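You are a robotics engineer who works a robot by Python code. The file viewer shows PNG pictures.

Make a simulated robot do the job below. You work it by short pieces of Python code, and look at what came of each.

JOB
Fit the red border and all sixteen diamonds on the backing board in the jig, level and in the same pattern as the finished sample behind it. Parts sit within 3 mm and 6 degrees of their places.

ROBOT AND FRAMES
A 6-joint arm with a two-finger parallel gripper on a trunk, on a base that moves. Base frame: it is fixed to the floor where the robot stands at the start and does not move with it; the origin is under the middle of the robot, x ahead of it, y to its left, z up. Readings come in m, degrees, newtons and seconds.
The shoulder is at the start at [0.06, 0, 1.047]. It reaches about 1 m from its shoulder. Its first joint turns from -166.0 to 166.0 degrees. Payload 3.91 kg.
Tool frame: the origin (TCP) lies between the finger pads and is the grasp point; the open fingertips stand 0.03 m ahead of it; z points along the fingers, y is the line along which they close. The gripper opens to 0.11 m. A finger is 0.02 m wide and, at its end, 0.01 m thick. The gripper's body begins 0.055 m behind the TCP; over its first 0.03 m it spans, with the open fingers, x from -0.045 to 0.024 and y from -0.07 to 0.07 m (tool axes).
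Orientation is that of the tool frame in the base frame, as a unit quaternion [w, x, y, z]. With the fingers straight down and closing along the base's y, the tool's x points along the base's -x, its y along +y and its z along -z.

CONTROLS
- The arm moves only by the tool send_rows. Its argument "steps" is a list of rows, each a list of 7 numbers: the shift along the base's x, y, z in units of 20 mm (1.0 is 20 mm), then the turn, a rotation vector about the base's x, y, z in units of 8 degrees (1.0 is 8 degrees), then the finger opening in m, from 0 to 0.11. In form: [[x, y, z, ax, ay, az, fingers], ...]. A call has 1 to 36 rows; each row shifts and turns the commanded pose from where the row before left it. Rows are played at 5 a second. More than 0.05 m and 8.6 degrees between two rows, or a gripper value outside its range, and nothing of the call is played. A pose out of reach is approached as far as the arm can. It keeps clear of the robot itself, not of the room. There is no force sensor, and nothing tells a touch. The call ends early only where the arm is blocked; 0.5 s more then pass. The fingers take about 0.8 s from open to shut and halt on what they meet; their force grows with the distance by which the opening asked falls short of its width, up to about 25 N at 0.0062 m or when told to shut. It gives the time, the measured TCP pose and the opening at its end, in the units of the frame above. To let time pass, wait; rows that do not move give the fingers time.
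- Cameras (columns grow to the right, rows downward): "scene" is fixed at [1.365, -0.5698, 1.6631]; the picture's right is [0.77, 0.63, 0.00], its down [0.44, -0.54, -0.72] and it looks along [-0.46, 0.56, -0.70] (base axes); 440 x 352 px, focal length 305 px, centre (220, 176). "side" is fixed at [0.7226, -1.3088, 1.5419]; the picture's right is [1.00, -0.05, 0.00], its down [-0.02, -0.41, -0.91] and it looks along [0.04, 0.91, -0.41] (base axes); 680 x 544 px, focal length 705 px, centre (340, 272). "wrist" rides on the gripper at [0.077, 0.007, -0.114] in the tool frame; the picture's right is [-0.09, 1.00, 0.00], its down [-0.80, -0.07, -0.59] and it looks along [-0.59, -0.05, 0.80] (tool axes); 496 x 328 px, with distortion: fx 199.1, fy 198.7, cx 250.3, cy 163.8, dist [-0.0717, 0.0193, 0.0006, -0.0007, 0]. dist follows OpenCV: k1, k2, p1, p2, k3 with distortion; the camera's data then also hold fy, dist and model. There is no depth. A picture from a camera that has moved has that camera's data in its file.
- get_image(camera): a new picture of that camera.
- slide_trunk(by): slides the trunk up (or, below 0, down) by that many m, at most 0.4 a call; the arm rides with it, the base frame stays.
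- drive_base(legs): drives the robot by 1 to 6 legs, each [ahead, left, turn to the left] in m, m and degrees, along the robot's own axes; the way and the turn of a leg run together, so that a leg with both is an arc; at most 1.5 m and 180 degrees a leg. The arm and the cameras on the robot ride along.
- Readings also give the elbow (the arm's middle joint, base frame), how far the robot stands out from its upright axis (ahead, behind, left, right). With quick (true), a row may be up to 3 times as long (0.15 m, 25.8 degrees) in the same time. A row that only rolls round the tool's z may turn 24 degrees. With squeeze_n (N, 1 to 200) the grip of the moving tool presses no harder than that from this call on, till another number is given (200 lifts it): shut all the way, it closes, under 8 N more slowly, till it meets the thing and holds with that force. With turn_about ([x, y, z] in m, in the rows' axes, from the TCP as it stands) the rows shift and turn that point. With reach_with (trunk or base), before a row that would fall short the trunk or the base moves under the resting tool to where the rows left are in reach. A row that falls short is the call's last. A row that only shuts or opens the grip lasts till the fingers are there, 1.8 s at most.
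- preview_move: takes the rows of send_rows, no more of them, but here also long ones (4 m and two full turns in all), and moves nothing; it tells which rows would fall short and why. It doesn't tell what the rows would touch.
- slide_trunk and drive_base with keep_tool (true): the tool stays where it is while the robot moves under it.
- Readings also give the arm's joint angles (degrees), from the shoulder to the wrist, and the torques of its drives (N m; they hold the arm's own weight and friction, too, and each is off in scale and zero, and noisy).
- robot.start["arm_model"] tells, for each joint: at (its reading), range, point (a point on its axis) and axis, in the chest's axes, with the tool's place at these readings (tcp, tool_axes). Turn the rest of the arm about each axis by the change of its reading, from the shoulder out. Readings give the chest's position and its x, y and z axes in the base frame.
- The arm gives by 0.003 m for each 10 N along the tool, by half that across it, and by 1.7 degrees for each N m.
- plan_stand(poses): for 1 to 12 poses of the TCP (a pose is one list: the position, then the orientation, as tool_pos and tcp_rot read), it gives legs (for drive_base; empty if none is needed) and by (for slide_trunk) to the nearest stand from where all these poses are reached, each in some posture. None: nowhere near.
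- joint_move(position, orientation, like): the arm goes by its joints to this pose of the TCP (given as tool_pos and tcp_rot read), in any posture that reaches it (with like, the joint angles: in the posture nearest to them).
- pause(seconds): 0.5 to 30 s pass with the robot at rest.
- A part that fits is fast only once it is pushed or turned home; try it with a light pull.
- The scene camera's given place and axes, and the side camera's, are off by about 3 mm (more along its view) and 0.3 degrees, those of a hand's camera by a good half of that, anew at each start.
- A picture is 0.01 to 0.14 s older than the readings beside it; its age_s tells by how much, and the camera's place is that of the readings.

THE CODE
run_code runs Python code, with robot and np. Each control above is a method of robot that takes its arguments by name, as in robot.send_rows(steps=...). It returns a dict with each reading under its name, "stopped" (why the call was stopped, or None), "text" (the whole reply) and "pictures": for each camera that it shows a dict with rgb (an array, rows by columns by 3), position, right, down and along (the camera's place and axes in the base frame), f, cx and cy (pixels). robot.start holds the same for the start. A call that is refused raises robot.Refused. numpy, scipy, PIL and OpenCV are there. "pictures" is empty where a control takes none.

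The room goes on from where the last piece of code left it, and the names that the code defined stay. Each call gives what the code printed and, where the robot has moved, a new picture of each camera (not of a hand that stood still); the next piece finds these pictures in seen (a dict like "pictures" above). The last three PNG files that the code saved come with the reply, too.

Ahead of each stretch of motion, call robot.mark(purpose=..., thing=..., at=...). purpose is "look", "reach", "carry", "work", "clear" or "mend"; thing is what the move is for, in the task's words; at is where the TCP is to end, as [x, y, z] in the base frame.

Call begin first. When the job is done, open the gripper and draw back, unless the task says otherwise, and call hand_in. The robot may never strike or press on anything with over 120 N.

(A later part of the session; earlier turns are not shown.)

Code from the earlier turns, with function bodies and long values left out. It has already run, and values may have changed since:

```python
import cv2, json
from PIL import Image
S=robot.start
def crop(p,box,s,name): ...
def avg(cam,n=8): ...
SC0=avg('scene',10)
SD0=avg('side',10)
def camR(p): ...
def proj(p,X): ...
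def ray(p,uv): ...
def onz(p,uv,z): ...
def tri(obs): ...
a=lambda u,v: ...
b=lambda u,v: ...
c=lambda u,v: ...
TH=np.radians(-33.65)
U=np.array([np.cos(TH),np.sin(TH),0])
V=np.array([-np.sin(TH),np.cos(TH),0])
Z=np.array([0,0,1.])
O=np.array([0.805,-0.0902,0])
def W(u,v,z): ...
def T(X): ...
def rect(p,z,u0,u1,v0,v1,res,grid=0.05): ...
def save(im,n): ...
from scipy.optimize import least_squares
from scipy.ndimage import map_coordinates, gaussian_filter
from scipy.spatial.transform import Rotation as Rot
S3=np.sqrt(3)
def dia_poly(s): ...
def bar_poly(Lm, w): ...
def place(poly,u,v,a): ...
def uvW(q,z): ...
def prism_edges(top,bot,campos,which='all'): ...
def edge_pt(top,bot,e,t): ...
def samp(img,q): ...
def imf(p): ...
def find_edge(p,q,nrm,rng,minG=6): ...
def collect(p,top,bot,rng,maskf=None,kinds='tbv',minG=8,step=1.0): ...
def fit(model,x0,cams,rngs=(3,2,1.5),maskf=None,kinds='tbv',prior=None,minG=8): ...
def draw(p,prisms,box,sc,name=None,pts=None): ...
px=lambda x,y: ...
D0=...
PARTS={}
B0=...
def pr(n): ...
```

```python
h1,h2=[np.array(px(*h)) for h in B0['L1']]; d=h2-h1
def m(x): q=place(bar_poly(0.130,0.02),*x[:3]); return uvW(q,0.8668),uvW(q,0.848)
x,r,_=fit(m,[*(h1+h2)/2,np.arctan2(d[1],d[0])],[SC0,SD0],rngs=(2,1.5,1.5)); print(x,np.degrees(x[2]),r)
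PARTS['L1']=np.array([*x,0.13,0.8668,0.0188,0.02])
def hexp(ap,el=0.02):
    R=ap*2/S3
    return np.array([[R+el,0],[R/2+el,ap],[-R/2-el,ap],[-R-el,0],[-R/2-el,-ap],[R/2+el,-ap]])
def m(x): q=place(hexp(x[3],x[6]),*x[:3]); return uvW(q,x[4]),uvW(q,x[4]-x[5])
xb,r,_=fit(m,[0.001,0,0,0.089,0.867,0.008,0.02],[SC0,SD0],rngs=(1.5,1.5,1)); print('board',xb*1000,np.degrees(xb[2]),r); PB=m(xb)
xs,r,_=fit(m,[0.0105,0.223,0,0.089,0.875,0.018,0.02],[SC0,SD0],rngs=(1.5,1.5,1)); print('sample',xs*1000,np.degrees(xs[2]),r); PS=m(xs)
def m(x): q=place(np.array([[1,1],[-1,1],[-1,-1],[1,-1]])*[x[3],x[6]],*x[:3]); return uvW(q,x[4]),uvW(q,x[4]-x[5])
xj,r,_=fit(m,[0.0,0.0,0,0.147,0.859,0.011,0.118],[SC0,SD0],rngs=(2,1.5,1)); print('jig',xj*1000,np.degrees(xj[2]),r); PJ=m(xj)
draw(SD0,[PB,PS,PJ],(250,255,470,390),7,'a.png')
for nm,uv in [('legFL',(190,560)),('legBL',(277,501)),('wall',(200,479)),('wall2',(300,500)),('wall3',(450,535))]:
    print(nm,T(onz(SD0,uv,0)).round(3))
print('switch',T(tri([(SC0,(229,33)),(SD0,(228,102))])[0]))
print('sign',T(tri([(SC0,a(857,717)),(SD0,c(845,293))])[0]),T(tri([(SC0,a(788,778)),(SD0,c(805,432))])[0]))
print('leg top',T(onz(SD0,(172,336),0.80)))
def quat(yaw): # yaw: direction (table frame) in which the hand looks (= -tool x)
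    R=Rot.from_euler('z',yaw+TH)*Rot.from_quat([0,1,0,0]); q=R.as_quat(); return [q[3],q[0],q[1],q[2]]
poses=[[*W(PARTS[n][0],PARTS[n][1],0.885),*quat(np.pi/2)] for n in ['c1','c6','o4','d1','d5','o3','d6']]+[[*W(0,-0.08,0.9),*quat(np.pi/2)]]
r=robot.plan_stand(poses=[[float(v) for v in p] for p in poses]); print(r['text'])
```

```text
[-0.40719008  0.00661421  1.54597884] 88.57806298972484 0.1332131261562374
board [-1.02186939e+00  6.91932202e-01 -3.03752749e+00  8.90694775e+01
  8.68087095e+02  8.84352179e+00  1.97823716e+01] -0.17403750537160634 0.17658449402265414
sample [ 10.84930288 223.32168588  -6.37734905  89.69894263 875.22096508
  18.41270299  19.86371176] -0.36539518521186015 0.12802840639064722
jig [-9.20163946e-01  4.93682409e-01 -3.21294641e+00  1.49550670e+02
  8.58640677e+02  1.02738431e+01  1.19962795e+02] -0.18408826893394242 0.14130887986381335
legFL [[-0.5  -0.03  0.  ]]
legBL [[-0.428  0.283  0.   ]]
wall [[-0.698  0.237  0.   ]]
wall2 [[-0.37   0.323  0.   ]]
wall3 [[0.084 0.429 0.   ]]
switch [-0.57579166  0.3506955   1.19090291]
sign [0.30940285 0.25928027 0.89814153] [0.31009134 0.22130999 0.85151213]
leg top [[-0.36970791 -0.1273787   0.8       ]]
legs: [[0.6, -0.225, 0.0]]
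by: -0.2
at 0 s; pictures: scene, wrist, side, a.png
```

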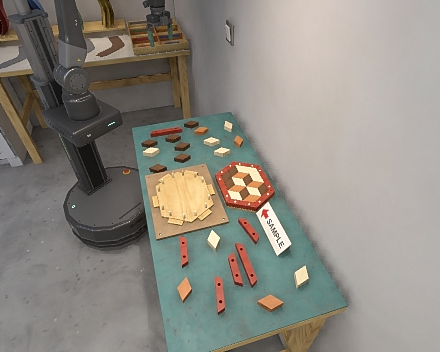

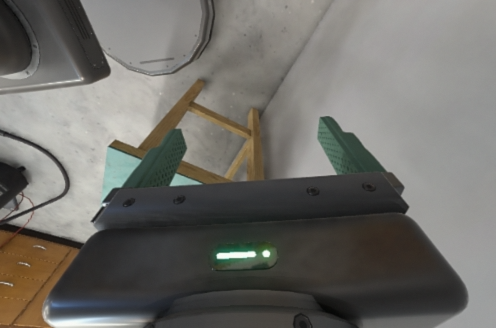

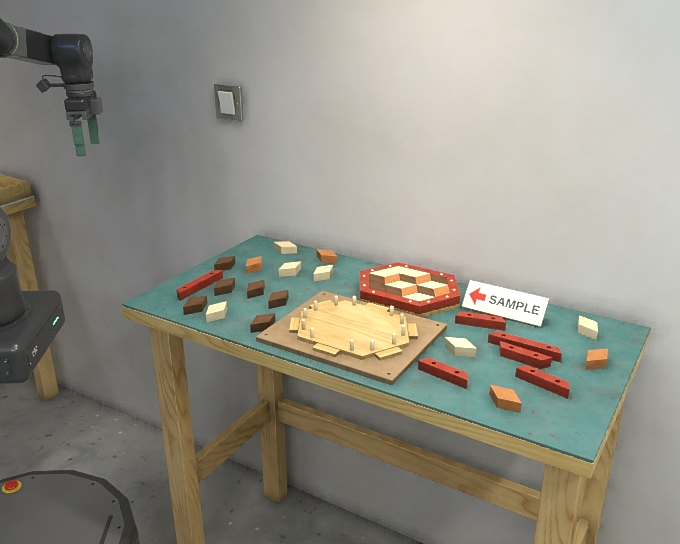

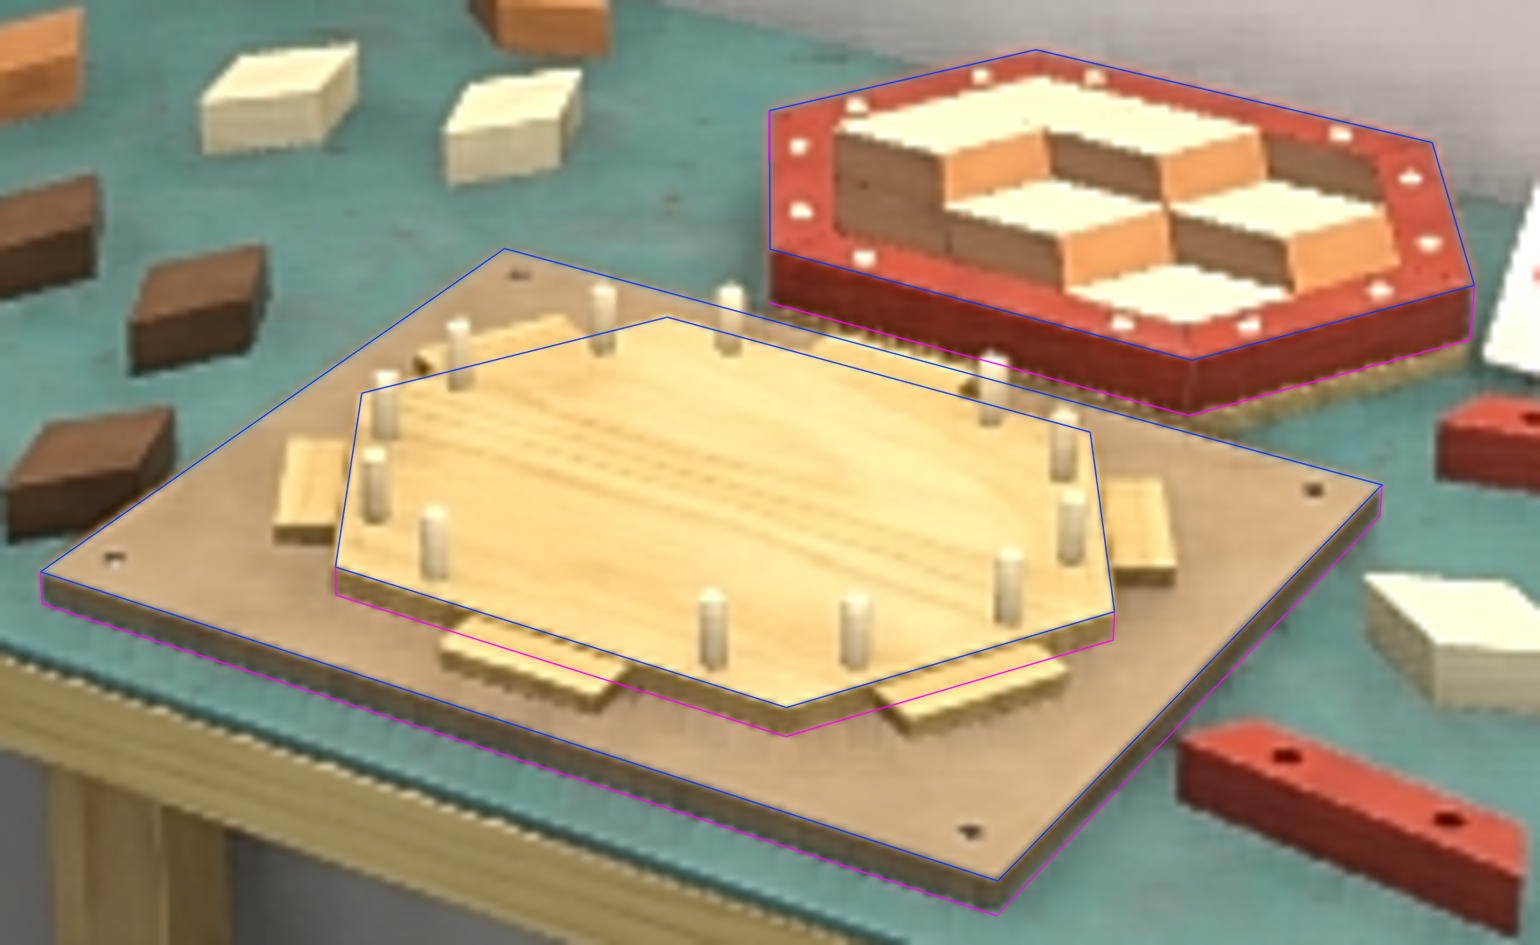

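```python
WR0=avg('wrist',4)
def enh(p,box,s,name,g=1.0):
    im=p['rgb'][box[1]:box[3],box[0]:box[2]].astype(float); lo,hi=np.percentile(im,[1,99]); im=np.clip((im-lo)/(hi-lo),0,1)**g*255
    Image.fromarray(im.astype(np.uint8)).resize(((box[2]-box[0])*s,(box[3]-box[1])*s),Image.BICUBIC).save(name)
enh(SD0,(0,330,560,544),3,'a.png'); enh(WR0,(60,0,400,200),4,'b.png')
i1=np.array(Image.fromarray(SD0['rgb']).crop((200,70,260,130)).resize((720,720),Image.BICUBIC)); i2=np.array(Image.fromarray(SC0['rgb']).crop((210,12,250,52)).resize((720,720),Image.BICUBIC)); save(np.hstack([i1,i2]),'c.png')
```

```text
at 0 s; pictures: a.png, b.png, c.png
```

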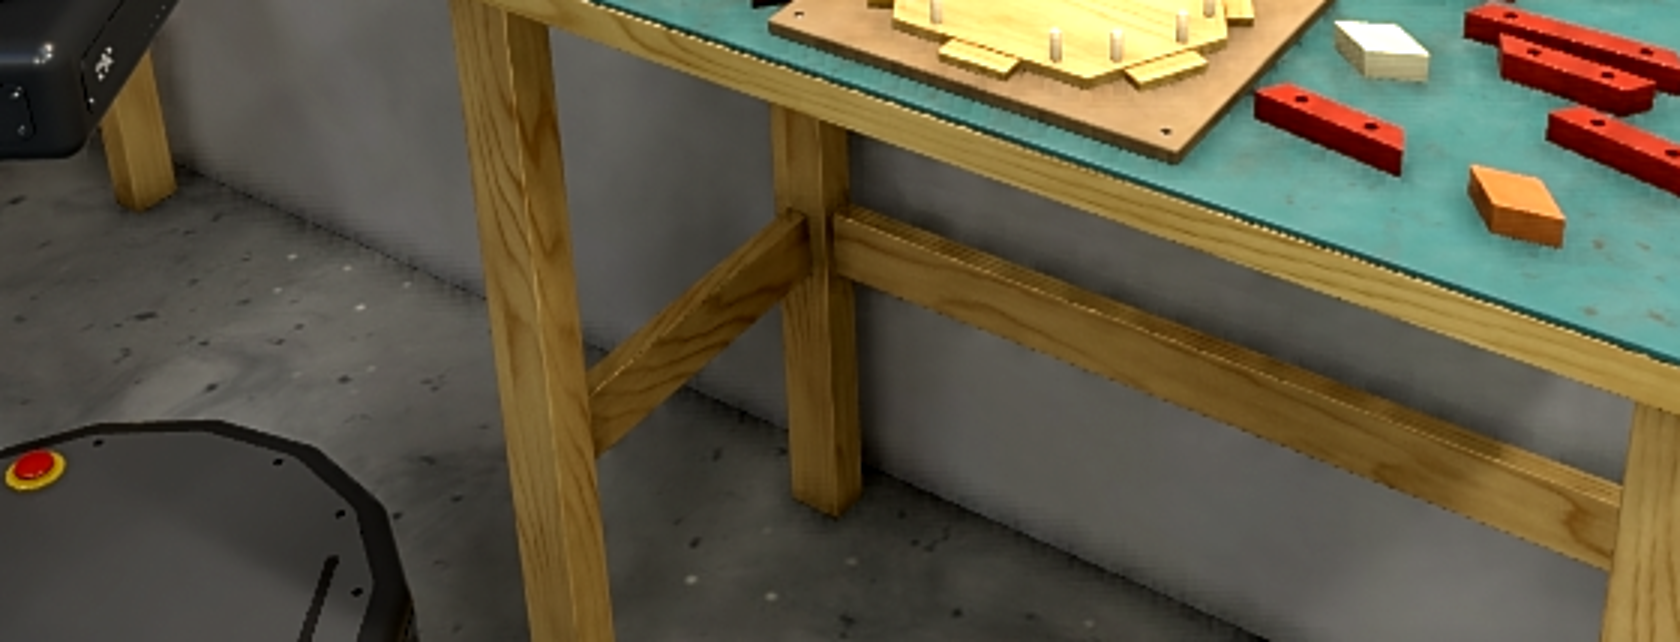

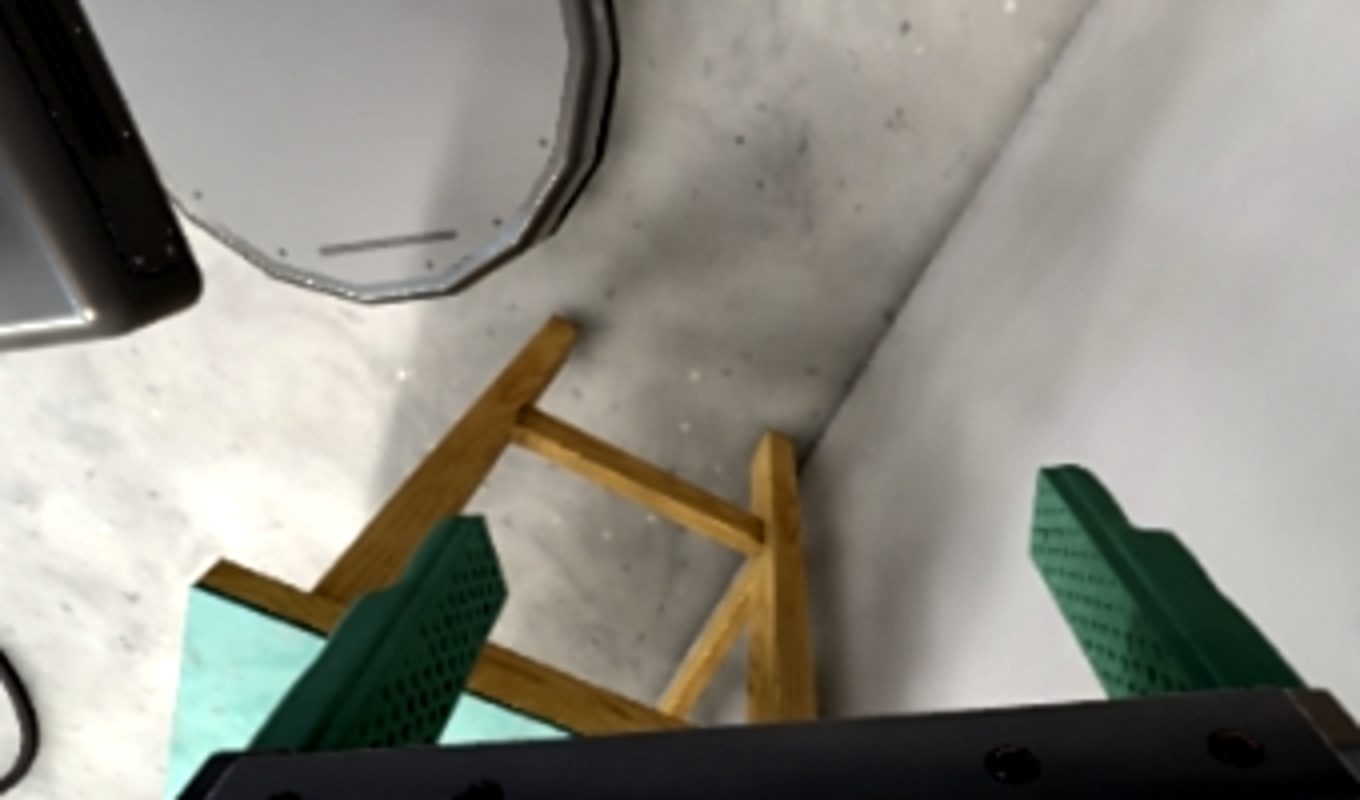

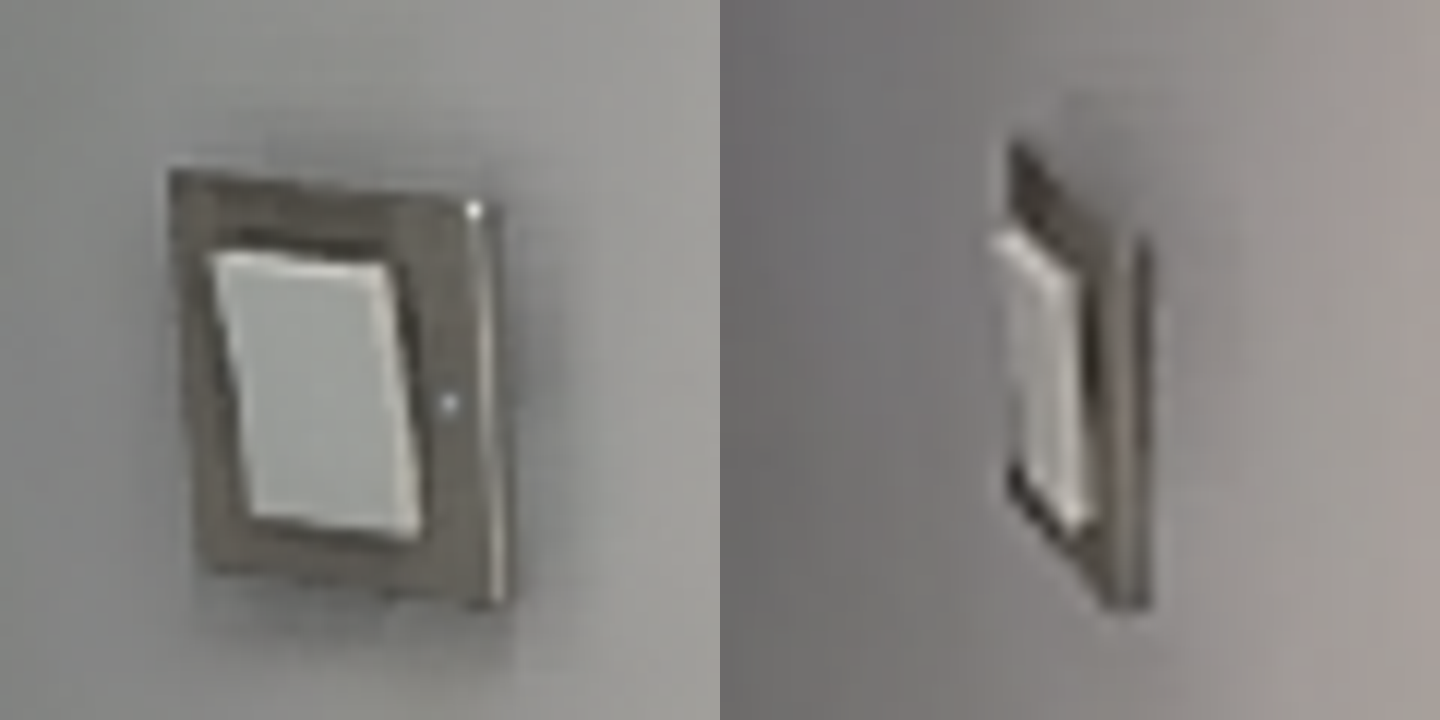

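```python
for x,y in [(190,168),(480,296),(870,467),(1265,640)]: print(T(onz(SD0,(x/3,330+y/3),0)).round(3))
print(T(tri([(SD0,(200+517/12,70+603/12)),(SC0,(210+432/18,12+608/18))])[0]))
print(T(tri([(SD0,(200+168/12,70+170/12)),(SC0,(210+285/18,12+140/18))])[0]))
for x,y in [(1090,10),(890,325),(810,455),(555,315),(578,328)]: print(T(onz(WR0,(60+x/4,y/4),0)).round(3))
print('robot',T([0,0,0]),'tool',T(S['tool_pos']), 'plan',T([0.6,-0.225,0]))
print(T(tri([(SD0,(62,293)),(SC0,(122,117))])[0]), tri([(SD0,(62,293)),(SC0,(122,117))]))
crop(SC0,(0,0,200,260),5,'a.png'); crop(SD0,(0,0,180,420),3,'b.png')
```

```text
[[-1.51   0.368  0.   ]]
[[-0.995  0.364  0.   ]]
[[-0.433  0.36   0.   ]]
[[0.027 0.357 0.   ]]
[-0.54067716  0.36321583  1.14682119]
[-0.61651693  0.34878133  1.23237496]
[[-1.159  0.368  0.   ]]
[[-0.711  0.362  0.   ]]
[[-0.474  0.363  0.   ]]
[[-0.484 -0.085  0.   ]]
[[-0.483 -0.048  0.   ]]
robot [-0.72009405 -0.37097924  0.        ] tool [-0.81188059  0.0886819   1.1298    ] plan [-0.09595466 -0.22580687  0.        ]
[-0.63459149 -0.17725489  0.84304116] (array([0.17852177, 0.11388499, 0.84304116]), [array([3.14, 4.98]), array([-0.77, -2.6 ])])
at 0 s; pictures: a.png, b.png
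```

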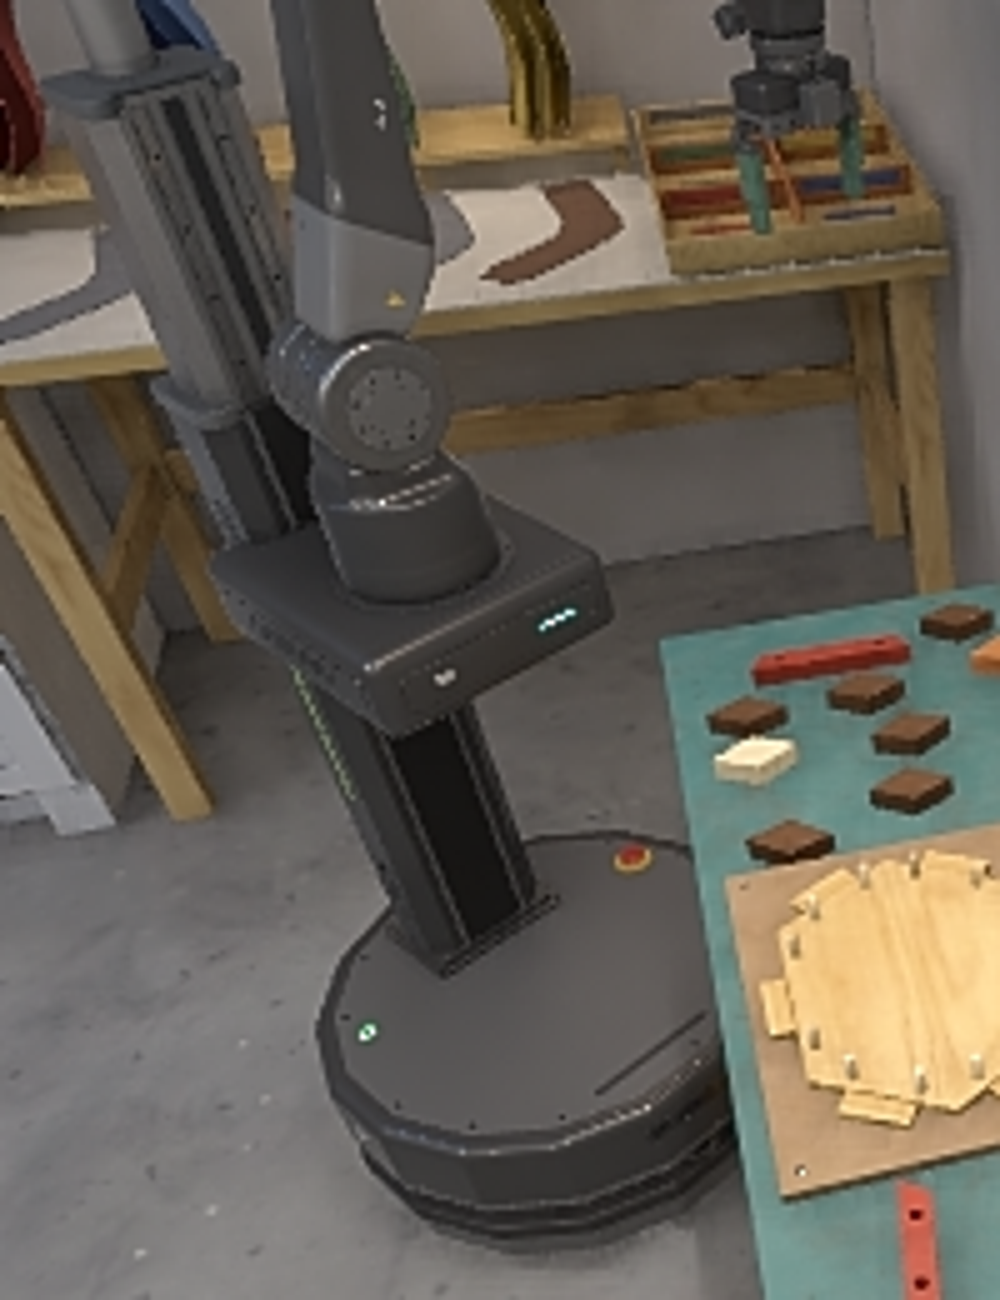

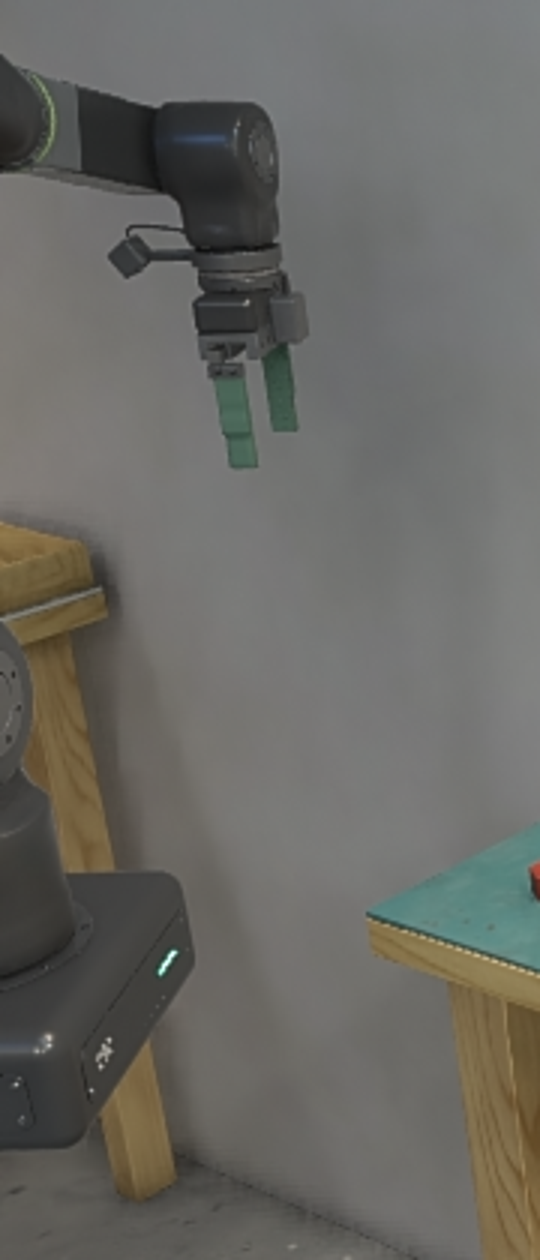

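```python
r=robot.get_image(camera='wrist'); print(r['text']); print({k:v for k,v in r['pictures']['wrist'].items() if k!='rgb'})
goal=W(-0.01,-0.405,0); th=np.pi/2+TH
D=goal[:2]-np.array([0.0017,0.0037]); k=np.sin(th/2)/(th/2)
c_,s_=np.cos(-th/2),np.sin(-th/2); leg=np.array([[c_,-s_],[s_,c_]])@D/k
print(goal,leg,np.degrees(th))
robot.mark(purpose='reach',thing='red border bar',at=[float(v) for v in W(-0.443,-0.227,1.13)])
r=robot.drive_base(legs=[[float(leg[0]),float(leg[1]),float(np.degrees(th))]]); print(r['text'])
print(T([*r['robot x, y, heading'][:2],0]),T(r['tool_pos']))
```

```text
taken
{'position': array([0.0997, 0.4397, 1.2437]), 'right': array([ 8.730e-02,  9.961e-01, -7.000e-04]), 'down': array([ 0.8023, -0.07  ,  0.5929]), 'along': array([ 0.5905, -0.0524, -0.8053]), 'f': 199.1, 'cx': 250.3, 'cy': 163.8, 'fy': 198.7, 'dist': array([-0.0717,  0.0193,  0.0006, -0.0007,  0.    ]), 'model': 'radial', 'age_s': 0.035}
[ 0.57225775 -0.42179621  0.        ] [ 0.31457284 -0.67120297] 56.35
time_s: 4.1
tool_pos: [0.3117, -0.0289, 1.1288]
tcp_rot: [0.0, -0.47, 0.883, -0.001]
grip_width: 0.11
joint angles: [-83.0, 20.7, 0.0, 82.8, 0.0, 76.6, 82.9]
joint torques: [-0.42, -16.02, 1.37, -8.0, -0.89, 0.15, -0.07]
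elbow: [0.5264, -0.2993, 1.4666]
trunk travel left (down, up): [-0.462, 0.078]
robot x, y, heading: [0.5712, -0.4198, 55.8]
stands out: [0.28, 0.28, 0.504, 0.28]
chest position: [0.5693, -0.4181, 1.0474]
chest axes: [[0.5598, 0.8286, 0.0003], [-0.8286, 0.5598, -0.0015], [-0.0015, 0.0006, 1.0]]
cut short: leg 1
[-0.01198665 -0.4039244   0.        ] [-0.44460911 -0.22231806  1.1288    ]
at 4 s; pictures: scene, wrist, side
```

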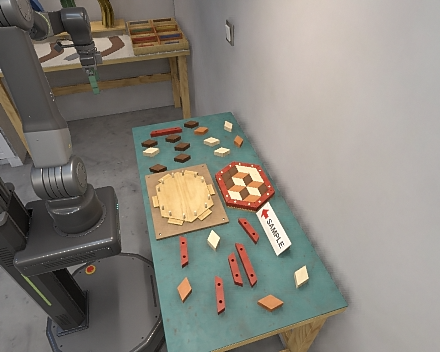

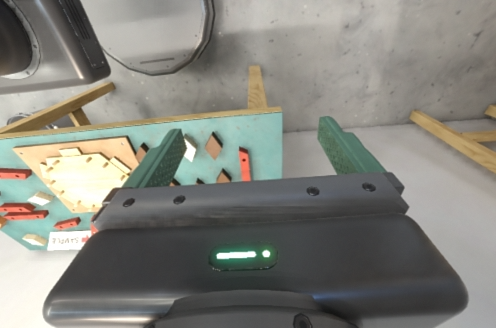

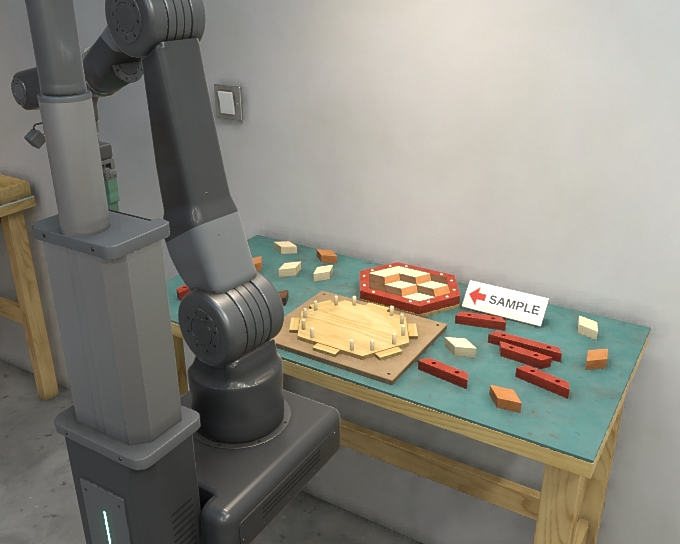

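```python
def qR(q): return Rot.from_quat([q[1],q[2],q[3],q[0]])
def rel(r,p):
    R=qR(r['tcp_rot']).as_matrix(); return R.T@(p['position']-np.array(r['tool_pos'])), camR(p)@R
print(rel(S,S['pictures']['wrist'])); print(rel(r,seen['wrist'])); print(r['pictures'].keys())
LAST=r
g=robot.get_image(camera='wrist'); print(g.keys()); print(g['pictures']['wrist']['position'],seen['wrist']['position'])
def Rtool(yaw): return Rot.from_euler('z',yaw+TH)*Rot.from_quat([0,1,0,0])
def pv(X,yaw):
    d=(X-np.array(LAST['tool_pos']))/0.02; rv=np.degrees((Rtool(yaw)*qR(LAST['tcp_rot']).inv()).as_rotvec())/8
    return robot.preview_move(steps=[[*map(float,d),*map(float,rv),0.05]])
print(pv(W(-0.407,0.007,0.885),np.radians(88.6))['text'])
print(pv(W(-0.365,0.285,0.885),np.radians(150))['text'])
```

```text
(array([ 0.0786,  0.0062, -0.1139]), array([[-8.73717342e-02,  9.96175530e-01,  7.02776621e-04],
       [-8.02268709e-01, -6.99464748e-02, -5.92851085e-01],
       [-5.90534587e-01, -5.23622431e-02,  8.05311801e-01]]))
(array([ 0.07688994,  0.00838123, -0.11444279]), array([[-9.03546207e-02,  9.95909571e-01, -4.10559204e-04],
       [-8.00925651e-01, -7.29095636e-02, -5.94308250e-01],
       [-5.91907209e-01, -5.33696692e-02,  8.04237238e-01]]))
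dict_keys([])
dict_keys(['stopped', 'text', 'taken', 'pictures'])
[ 0.2617 -0.0878  1.2433] [ 0.2617 -0.0878  1.2433]
every row is in reach
every row is in reach
at 4 s; pictures: scene, wrist, side
```

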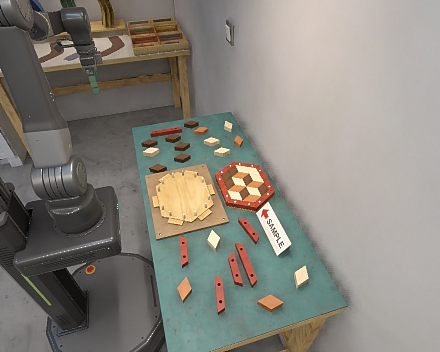

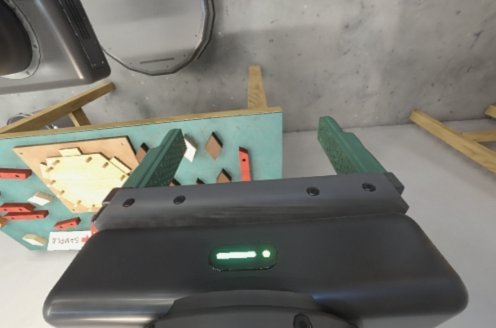

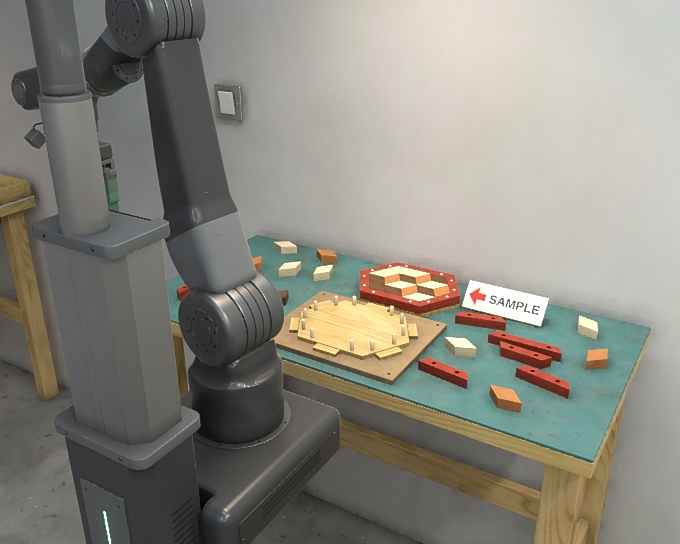

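```python
WR1=avg('wrist',4)
CMD={'p':np.array(LAST['tool_pos'],float),'R':qR(LAST['tcp_rot']),'g':0.11}
LOG=[]
def yaw_of(R):
    x=R.as_matrix()[:,0]; return np.arctan2(-x@V,-x@U)
CMD['yaw']=yaw_of(CMD['R'])
def rounded(P,rad):
    P=[np.array(p,float) for p in P]; out=[P[0]]
    for i in range(1,len(P)-1):
        a_,b_=P[i-1]-P[i],P[i+1]-P[i]; la,lb=np.linalg.norm(a_),np.linalg.norm(b_)
        ra=min(rad,la*(0.6 if i==1 else 0.5)); rb=min(rad,lb*(0.6 if i==len(P)-2 else 0.5))
        A=P[i]+a_/la*ra;B=P[i]+b_/lb*rb
        for t in np.linspace(0,1,12): out.append((1-t)**2*A+2*t*(1-t)*P[i]+t*t*B)
    out.append(P[-1]); return np.array(out)
def ease(n,acc=0.25):
    t=(np.arange(n)+0.5)/n; v=np.minimum(1,np.minimum(t,1-t)/acc*0.9+0.1); return np.cumsum(v)/v.sum()
def plan(way,yaw=None,g=None,vmax=0.042,rad=0.05,tilt=None,hold0=0.0,hold1=0.0,gfrom=0.0,gto=0.8,nmin=2,start=None,amax=8.3):
    """absolute poses along way (base frame); turn and grip change run on the way, not within hold0/hold1 m of the ends"""
    st=start or CMD
    P=rounded([st['p']]+list(way),rad); s=np.r_[0,np.cumsum(np.linalg.norm(np.diff(P,axis=0),axis=1))]; L=max(s[-1],1e-9)
    y0=st['yaw']; y1=y0 if yaw is None else yaw; g1=st['g'] if g is None else g
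    t0=(st['R']*Rtool(y0).inv()).as_rotvec(); t1=np.zeros(3) if tilt is None else np.array(tilt)
    ss=np.linspace(0,L,400); fr=np.clip((ss-hold0)/max(L-hold0-hold1,1e-9),0,1)
    ang=np.hypot(np.degrees(y1-y0),np.degrees(np.linalg.norm(t1-t0)))
    cost=np.r_[0,np.cumsum(np.maximum(np.diff(ss)/vmax,np.diff(fr)*ang/amax))]
    n=max(nmin,int(np.ceil(cost[-1])))
    while True:
        e=ease(n,min(0.5,1.8/n))
        if np.diff(np.r_[0,e]).max()*cost[-1]<=1.0: break
        n+=1
    out=[]
    for k in e:
        sk=np.interp(k*cost[-1],cost,ss); f=np.interp(sk,ss,fr); p=np.array([np.interp(sk,s,P[:,i]) for i in range(3)]); y=y0+(y1-y0)*f
        gf=np.clip((k-gfrom)/(gto-gfrom),0,1); gg=st['g']+(g1-st['g'])*gf
        out.append({'p':p,'yaw':y,'R':Rot.from_rotvec(t0+(t1-t0)*f)*Rtool(y),'g':gg})
    return out
def hold(g,n=1,start=None):
    st=dict(start or CMD); st['g']=g; return [dict(st) for _ in range(n)]
def rows_of(poses):
    rows=[];c=CMD
    for q in poses:
        rows.append([*map(float,(q['p']-c['p'])/0.02),*map(float,np.degrees((q['R']*c['R'].inv()).as_rotvec())/8),float(q['g'])]); c=q
    return rows
def run(poses,**kw):
    global LAST
    for i in range(0,len(poses),36):
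        ch=poses[i:i+36]; r=robot.send_rows(steps=rows_of(ch),**kw); CMD.update(ch[-1]); LAST=r
        e=T(r['tool_pos'])-T(CMD['p']); er=np.degrees((qR(r['tcp_rot'])*CMD['R'].inv()).as_rotvec())
        LOG.append((dict(CMD),r))
        print('t',r['time_s'],'rows',len(ch),'cmd',(T(CMD['p'])*1000).round(1),'yaw %.1f'%np.degrees(CMD['yaw']),'err',(e*1000).round(1),er.round(2),'grip',r['grip_width'],'stopped',r['stopped'])
        extra=[l for l in r['text'].split('\n') if l.split(':')[0] not in S]
        if extra: print('  ',extra)
        if r['stopped']: raise RuntimeError(r['text'])
    return r
def mark(purpose,thing,at): robot.mark(purpose=purpose,thing=thing,at=[round(float(v),4) for v in at])
x=PARTS['L1']; tgt=W(x[0],x[1],0.867+0.03+0.025)
mark('reach','red border bar',tgt)
r=run(plan([W(x[0],x[1]-0.02,1.0),tgt],yaw=x[2],g=0.04,rad=0.08))
WR2=avg('wrist',6); print(rel(r,WR2)); print(r['text'])
crop(WR2,(0,0,496,200),3,'a.png')
```

```text
t 7.2 rows 10 cmd [-407.2    6.6  922. ] yaw 88.6 err [ 1.6  1.6 -0.4] [ 0.2   0.11 -0.  ] grip 0.0399 stopped None
   ["joints allow a turn about the tool's z of: [110.0, -230.0]"]
(array([ 0.07892048,  0.00764845, -0.11471939]), array([[-0.08995258,  0.99594009,  0.00344516],
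       [-0.80117766, -0.07030604, -0.59428227],
       [-0.59162732, -0.05621741,  0.80424916]]))
time_s: 7.2
tool_pos: [0.4719, 0.1414, 0.9216]
tcp_rot: [0.0, -0.461, 0.887, 0.002]
grip_width: 0.0399
joint angles: [-55.8, 44.7, 0.0, 83.0, 0.0, 52.1, 56.8]
joint torques: [-0.77, -23.47, 1.39, -5.27, -0.69, -0.06, -0.05]
elbow: [0.5068, -0.1205, 1.3901]
joints allow a turn about the tool's z of: [110.0, -230.0]
trunk travel left (down, up): [-0.462, 0.078]
robot x, y, heading: [0.5712, -0.4198, 55.7]
stands out: [0.458, 0.28, 0.491, 0.28]
chest position: [0.5706, -0.417, 1.0473]
chest axes: [[0.5599, 0.8285, -0.0006], [-0.8285, 0.5599, -0.0015], [-0.0009, 0.0014, 1.0]]
at 7 s; pictures: scene, wrist, side, a.png
```

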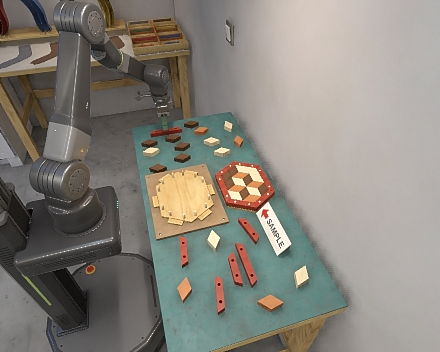

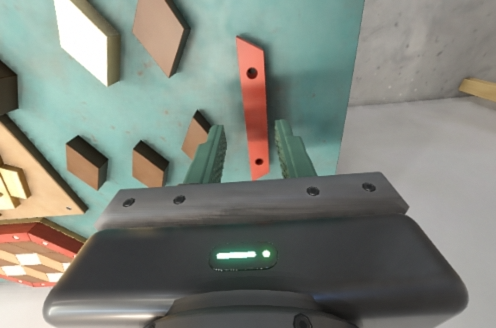

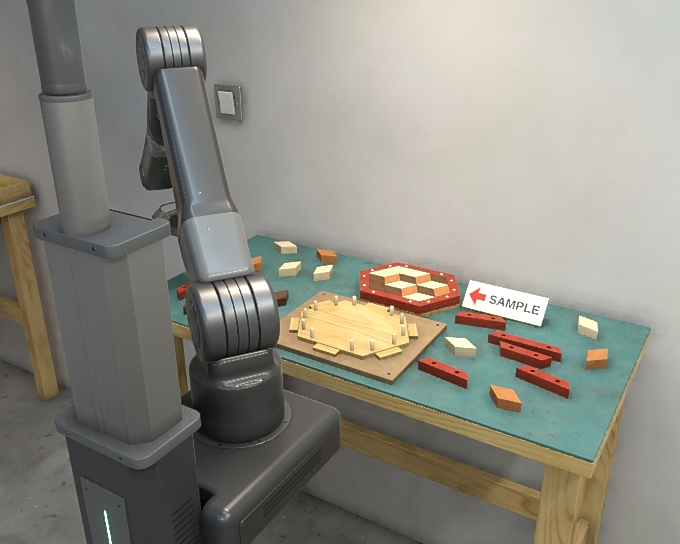

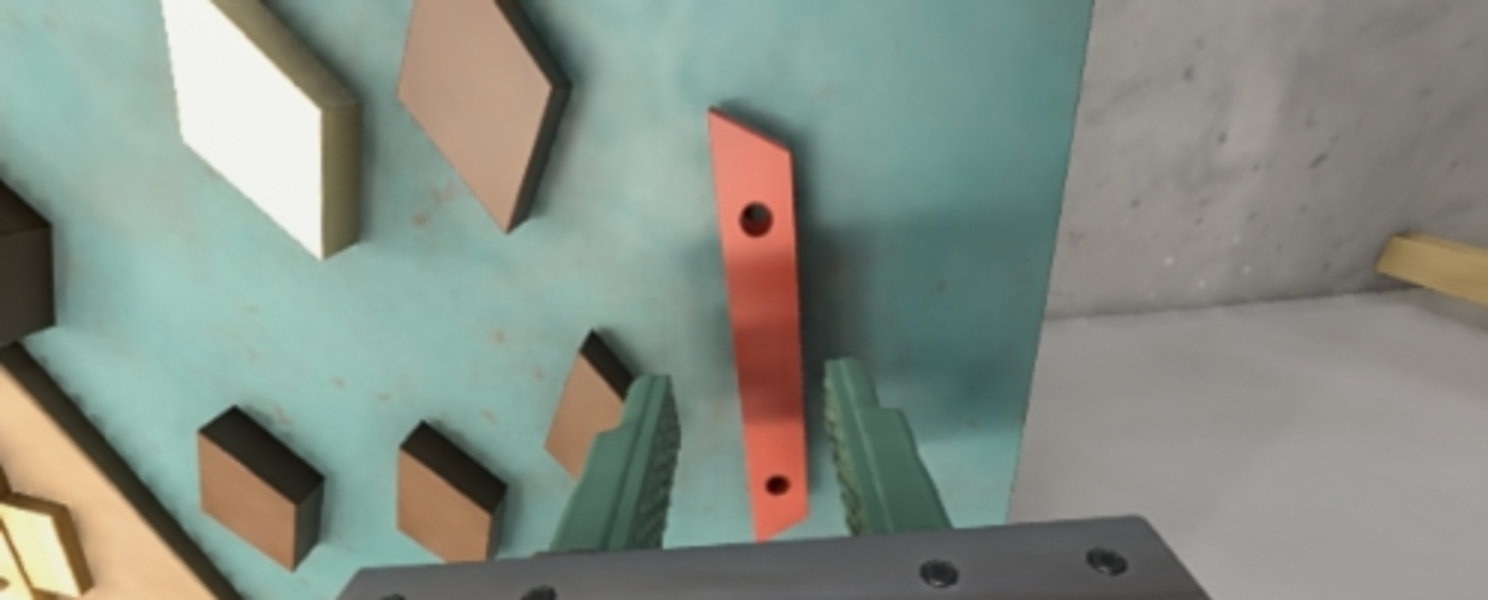

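```python
rels=[rel(S,S['pictures']['wrist']),rel(LOG[0][1],WR2)]
MNT={'t':np.array([0.0775,0.0072,-0.1143]),'R':Rot.from_matrix([rels[0][1],rels[1][1]]).mean()}  # R: tool->camera
def wcam(p,pos=None,R=None,mnt=None):
    """wrist picture p placed on tool pose (pos,R)"""
    mnt=mnt or MNT; pos=CMD['p'] if pos is None else pos; R=CMD['R'] if R is None else R
    q=dict(p); M=(mnt['R']*R.inv()).as_matrix(); q['position']=pos+R.apply(mnt['t']); q['right'],q['down'],q['along']=M
    if 'sm' in p: q['sm']=p['sm']
    return q
def toolcam(p,mnt=None): return wcam(p,np.zeros(3),Rot.identity(),mnt)
def fingers(w):
    out=[]
    for sg in (1,-1):
        q=np.array([[0.01,w/2],[0.01,w/2+0.01],[-0.01,w/2+0.01],[-0.01,w/2]])*[1,sg]
        if sg>0: q=q[::-1]
        out.append((np.c_[q,np.full(4,0.0)],np.c_[q,np.full(4,0.03)]))
    return out
def drawlines(p,prisms,box,sc):
    im=np.array(Image.fromarray(p['rgb']).crop(box).resize(((box[2]-box[0])*sc,(box[3]-box[1])*sc),Image.BICUBIC))
    for top,bot in prisms:
        for i in range(len(top)):
            j=(i+1)%len(top)
            for e in (('t',i,j),('b',i,j),('v',i,i)):
                q=(proj(p,edge_pt(top,bot,e,np.linspace(0,1,8)))-box[:2])*sc-0.5
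                cv2.polylines(im,[np.round(q*16).astype(np.int32)],False,(255,255,0),1,cv2.LINE_AA,4)
    return im
save(np.vstack([drawlines(toolcam(WR1),fingers(0.11),(150,105,370,175),7),drawlines(toolcam(WR2),fingers(0.04),(150,105,370,175),7)]),'a.png')
draw(wcam(WR2),[pr(n) for n in ['L1','d2','d3','d4','d5','c4','d6']],(0,0,340,200),4,'b.png')
def fit_cam(p0,prisms,maskf=None,rngs=(3,2,1.5),kinds='tbv'):
    def mk(x):
        q=dict(p0); q['position']=p0['position']+x[:3]; q['right'],q['down'],q['along']=camR(p0)@Rot.from_rotvec(x[3:]).as_matrix().T; q['sm']=imf(p0); return q
    x=np.zeros(6)
    for rng in rngs:
        p=mk(x); obs=[(t,b_,collect(p,t,b_,rng,maskf,kinds)) for t,b_ in prisms]
        def res(x):
            p=mk(x); return np.concatenate([((proj(p,edge_pt(t,b_,e,tt))-q)*n).sum(1)*w for t,b_,ob in obs for e,tt,q,n,w in ob])
        s=least_squares(res,x,loss='cauchy',f_scale=0.4,x_scale='jac'); x=s.x
    return mk(x),x,np.sqrt(np.median(s.fun**2))
BODY=np.array([[0,328],[60,262],[80,232],[90,215],[116,186],[382,169],[410,205],[430,225],[496,300],[496,328]],np.float32)
def handmask(p,w,grow=2.0):
    m=np.zeros((328,496),np.uint8); cv2.fillPoly(m,[BODY.astype(np.int32)],1); tc=toolcam(p)
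    for sg in (1,-1):
        for (z0,z1,th_,hw) in ((0.005,0.03,0.0105,0.0105),(-0.05,0.006,0.016,0.0125)):
            P=np.array([[x_,sg*(w/2+y_),z_] for x_ in(-hw,hw) for y_ in (0,th_) for z_ in (z0,z1)])
            cv2.fillConvexPoly(m,cv2.convexHull(np.round(proj(tc,P)-0.5).astype(np.int32)),1)
    k=int(2*grow+1); return cv2.dilate(m,cv2.getStructuringElement(cv2.MORPH_ELLIPSE,(k,k)))
def mfun(m):
    def f(p,X,q,e):
        qi=np.clip(np.floor(q).astype(int),0,[495,327]); return m[qi[:,1],qi[:,0]]==0
    return f
m2=handmask(WR2,0.04)
pc,xx,rr=fit_cam(wcam(WR2),[pr(n) for n in ['L1','d2','d3','d4','d5','c4']],mfun(m2))
print('cam shift (table mm)',T(O+xx[:3])*1000,np.degrees(xx[3:]),rr,'given',T(O+WR2['position']-wcam(WR2)['position'])*1000)
for n in ['L1','d2','d3','d4','d5','c4']:
    x0=PARTS[n]
    def m(x): q=place(dia_poly(x[3]) if n[0] not in 'LS' else bar_poly(x[3],x[4]),*x[:3]); return uvW(q,0.8665),uvW(q,0.8665-(x[4] if n[0] not in 'LS' else 0.018))
    x,r_,_=fit(m,[*x0[:4],0.018 if n[0]!='L' else 0.02],[wcam(WR2)],maskf=mfun(m2)); print(n,((x[:2]-x0[:2])*1000).round(2),np.degrees(x[2]-x0[2]).round(2),(x[3:]*1000).round(2),round(r_,2))
```

```text
cam shift (table mm) [ 2.3380808   7.55561196 10.06446155] [-0.78425857  1.97719343 -1.40194586] 0.32560922847277224 given [ 1.48439823 -0.02829244 -0.1       ]
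L1 [  1.17 142.56] 0.67 [415.66  17.2 ] 0.06
code11:48: RuntimeWarning: invalid value encountered in cast
  qi=np.clip(np.floor(q).astype(int),0,[495,327]); return m[qi[:,1],qi[:,0]]==0
d2 [-569.18 -691.81] 179.33 [1835.58   11.66] 0.12
d3 [-1.46 -3.14] 0.57 [39.43 19.11] 0.09
d4 [-1.98 -1.26] 0.22 [39.78 19.15] 0.08
d5 [0.98 1.34] 0.2 [40.13 18.52] 0.04
c4 [-3.94  0.81] -0.88 [39.76 11.83] 0.08
at 7 s; pictures: a.png, b.png
```

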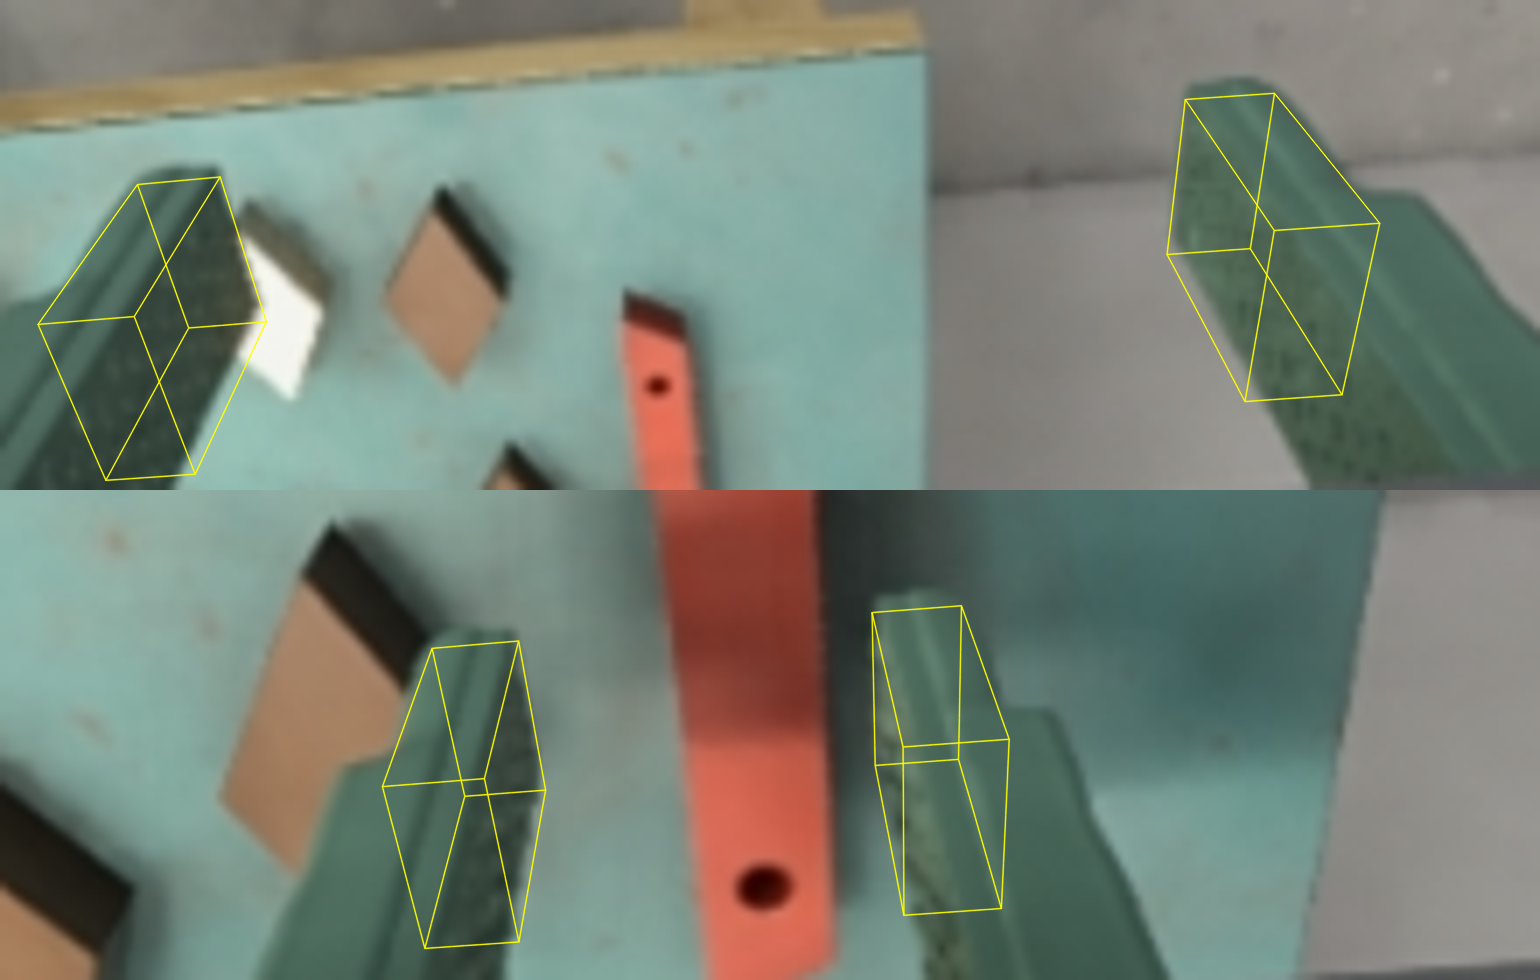

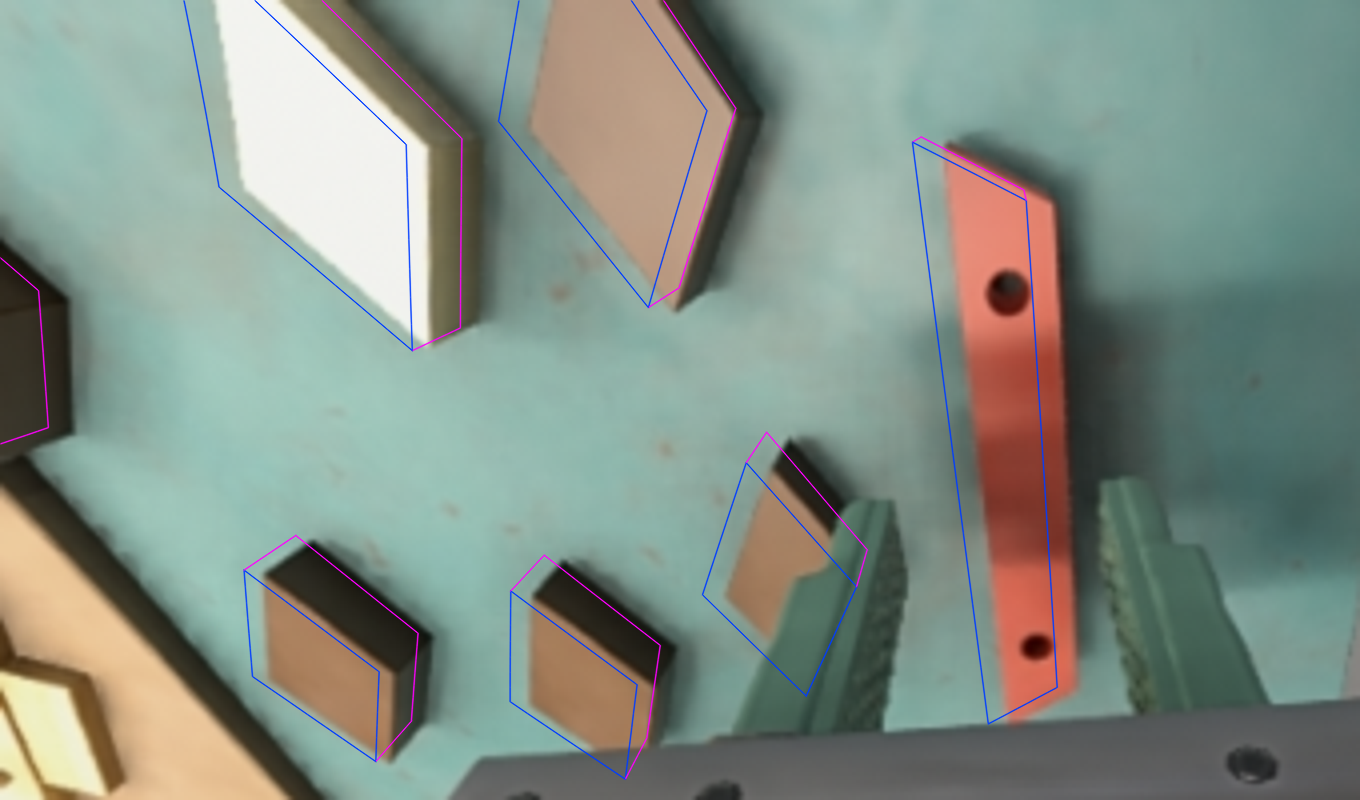

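```python
def model_pts(p,prisms,maskf=None,kinds='tbv',step=1.5):
    Xs=[];Ns=[]
    for top,bot in prisms:
        for e in prism_edges(top,bot,p['position']):
            if e[0] not in kinds: continue
            ends=proj(p,edge_pt(top,bot,e,[0,1])); L=np.linalg.norm(ends[1]-ends[0])
            if L<4 or L>2000: continue
            t=np.linspace(0.1,0.9,max(2,int(L/step))); X=edge_pt(top,bot,e,t); q=proj(p,X); d=proj(p,edge_pt(top,bot,e,t+0.01))-q; d/=np.linalg.norm(d,axis=1)[:,None]
            ok=(q[:,0]>4)&(q[:,0]<p['rgb'].shape[1]-4)&(q[:,1]>4)&(q[:,1]<p['rgb'].shape[0]-4)
            if maskf: ok&=maskf(p,X,q,e)
            Xs.append(X[ok]);Ns.append(np.c_[d[:,1],-d[:,0]][ok])
    return np.vstack(Xs),np.vstack(Ns)
def coarse(p,prisms,maskf=None,R=0.009,st=0.00075,kinds='tbv'):
    X,N=model_pts(p,prisms,maskf,kinds); best=(-1,None); I=imf(p)
    for du in np.arange(-R,R+1e-9,st):
        for dv in np.arange(-R,R+1e-9,st):
            q=proj(p,X+du*U+dv*V); g=np.linalg.norm(samp(I,q+N*0.8)-samp(I,q-N*0.8),axis=1); sc=np.minimum(g,50).mean()
            if sc>best[0]: best=(sc,du*U+dv*V)
    return best[1]
def shifted(p,d):
    imf(p); q=dict(p); q['position']=p['position']+d; return q
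names=['L1','d2','d3','d4','d5','c4']
p0=wcam(WR2); d=coarse(p0,[pr(n) for n in names],mfun(m2)); print(T(O+d)*1000)
SIDE=0.0398; HT=0.018; ZT=0.8665
def shape(n): return dia_poly(SIDE) if n[0] not in 'LS' else bar_poly(0.1305 if n[0]=='L' else 0.0905,0.02)
def prz(n,x,zt=None):
    zt=ZT if zt is None else zt; q=place(shape(n),*x[:3]); return uvW(q,zt),uvW(q,zt-HT)
pc,xx,rr=fit_cam(shifted(p0,-d),[prz(n,PARTS[n]) for n in names],mfun(m2),rngs=(2.5,2,1.5))
print('cam shift (table mm)',T(O+xx[:3]-d)*1000,np.degrees(T(O+xx[3:])),rr)
draw(pc,[prz(n,PARTS[n]) for n in names+['d6']],(0,0,340,200),4,'b.png')
for n in names:
    x0=PARTS[n]
    def m(x): q=place(dia_poly(x[3]) if n[0] not in 'LS' else bar_poly(x[3],x[4]),*x[:3]); return uvW(q,ZT),uvW(q,ZT-(x[4] if n[0] not in 'LS' else 0.018))
    xi=np.array([*x0[:4],0.018 if n[0]!='L' else 0.02])
    x,r_,_=fit(m,xi,[pc],maskf=mfun(m2),rngs=(2,1.5,1.5),prior=lambda x:(x-xi)*[50,50,2,50,50]); print(n,((x[:2]-x0[:2])*1000).round(2),np.degrees(x[2]-x0[2]).round(2),(x[3:]*1000).round(2),round(r_,2))
```

```text
[-5.25  0.75  0.  ]
cam shift (table mm) [ 5.84272481 -2.36786183 -1.17647115] [0.32766316 0.16715811 0.00320291] 0.2441780421615841
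L1 [-0. -0.] 0.09 [130.34  19.89] 0.07
d2 [ 0.08 -0.37] -0.62 [38.95 19.38] 0.09
d3 [-0.   -0.11] 0.07 [39.11 19.13] 0.08
d4 [ 0.41 -0.13] -0.55 [39.12 19.17] 0.07
d5 [-0.03  0.25] -0.03 [38.79 21.99] 0.09
c4 [ 0.24 -0.49] -1.0 [39.32 20.3 ] 0.14
at 7 s; pictures: b.png
```

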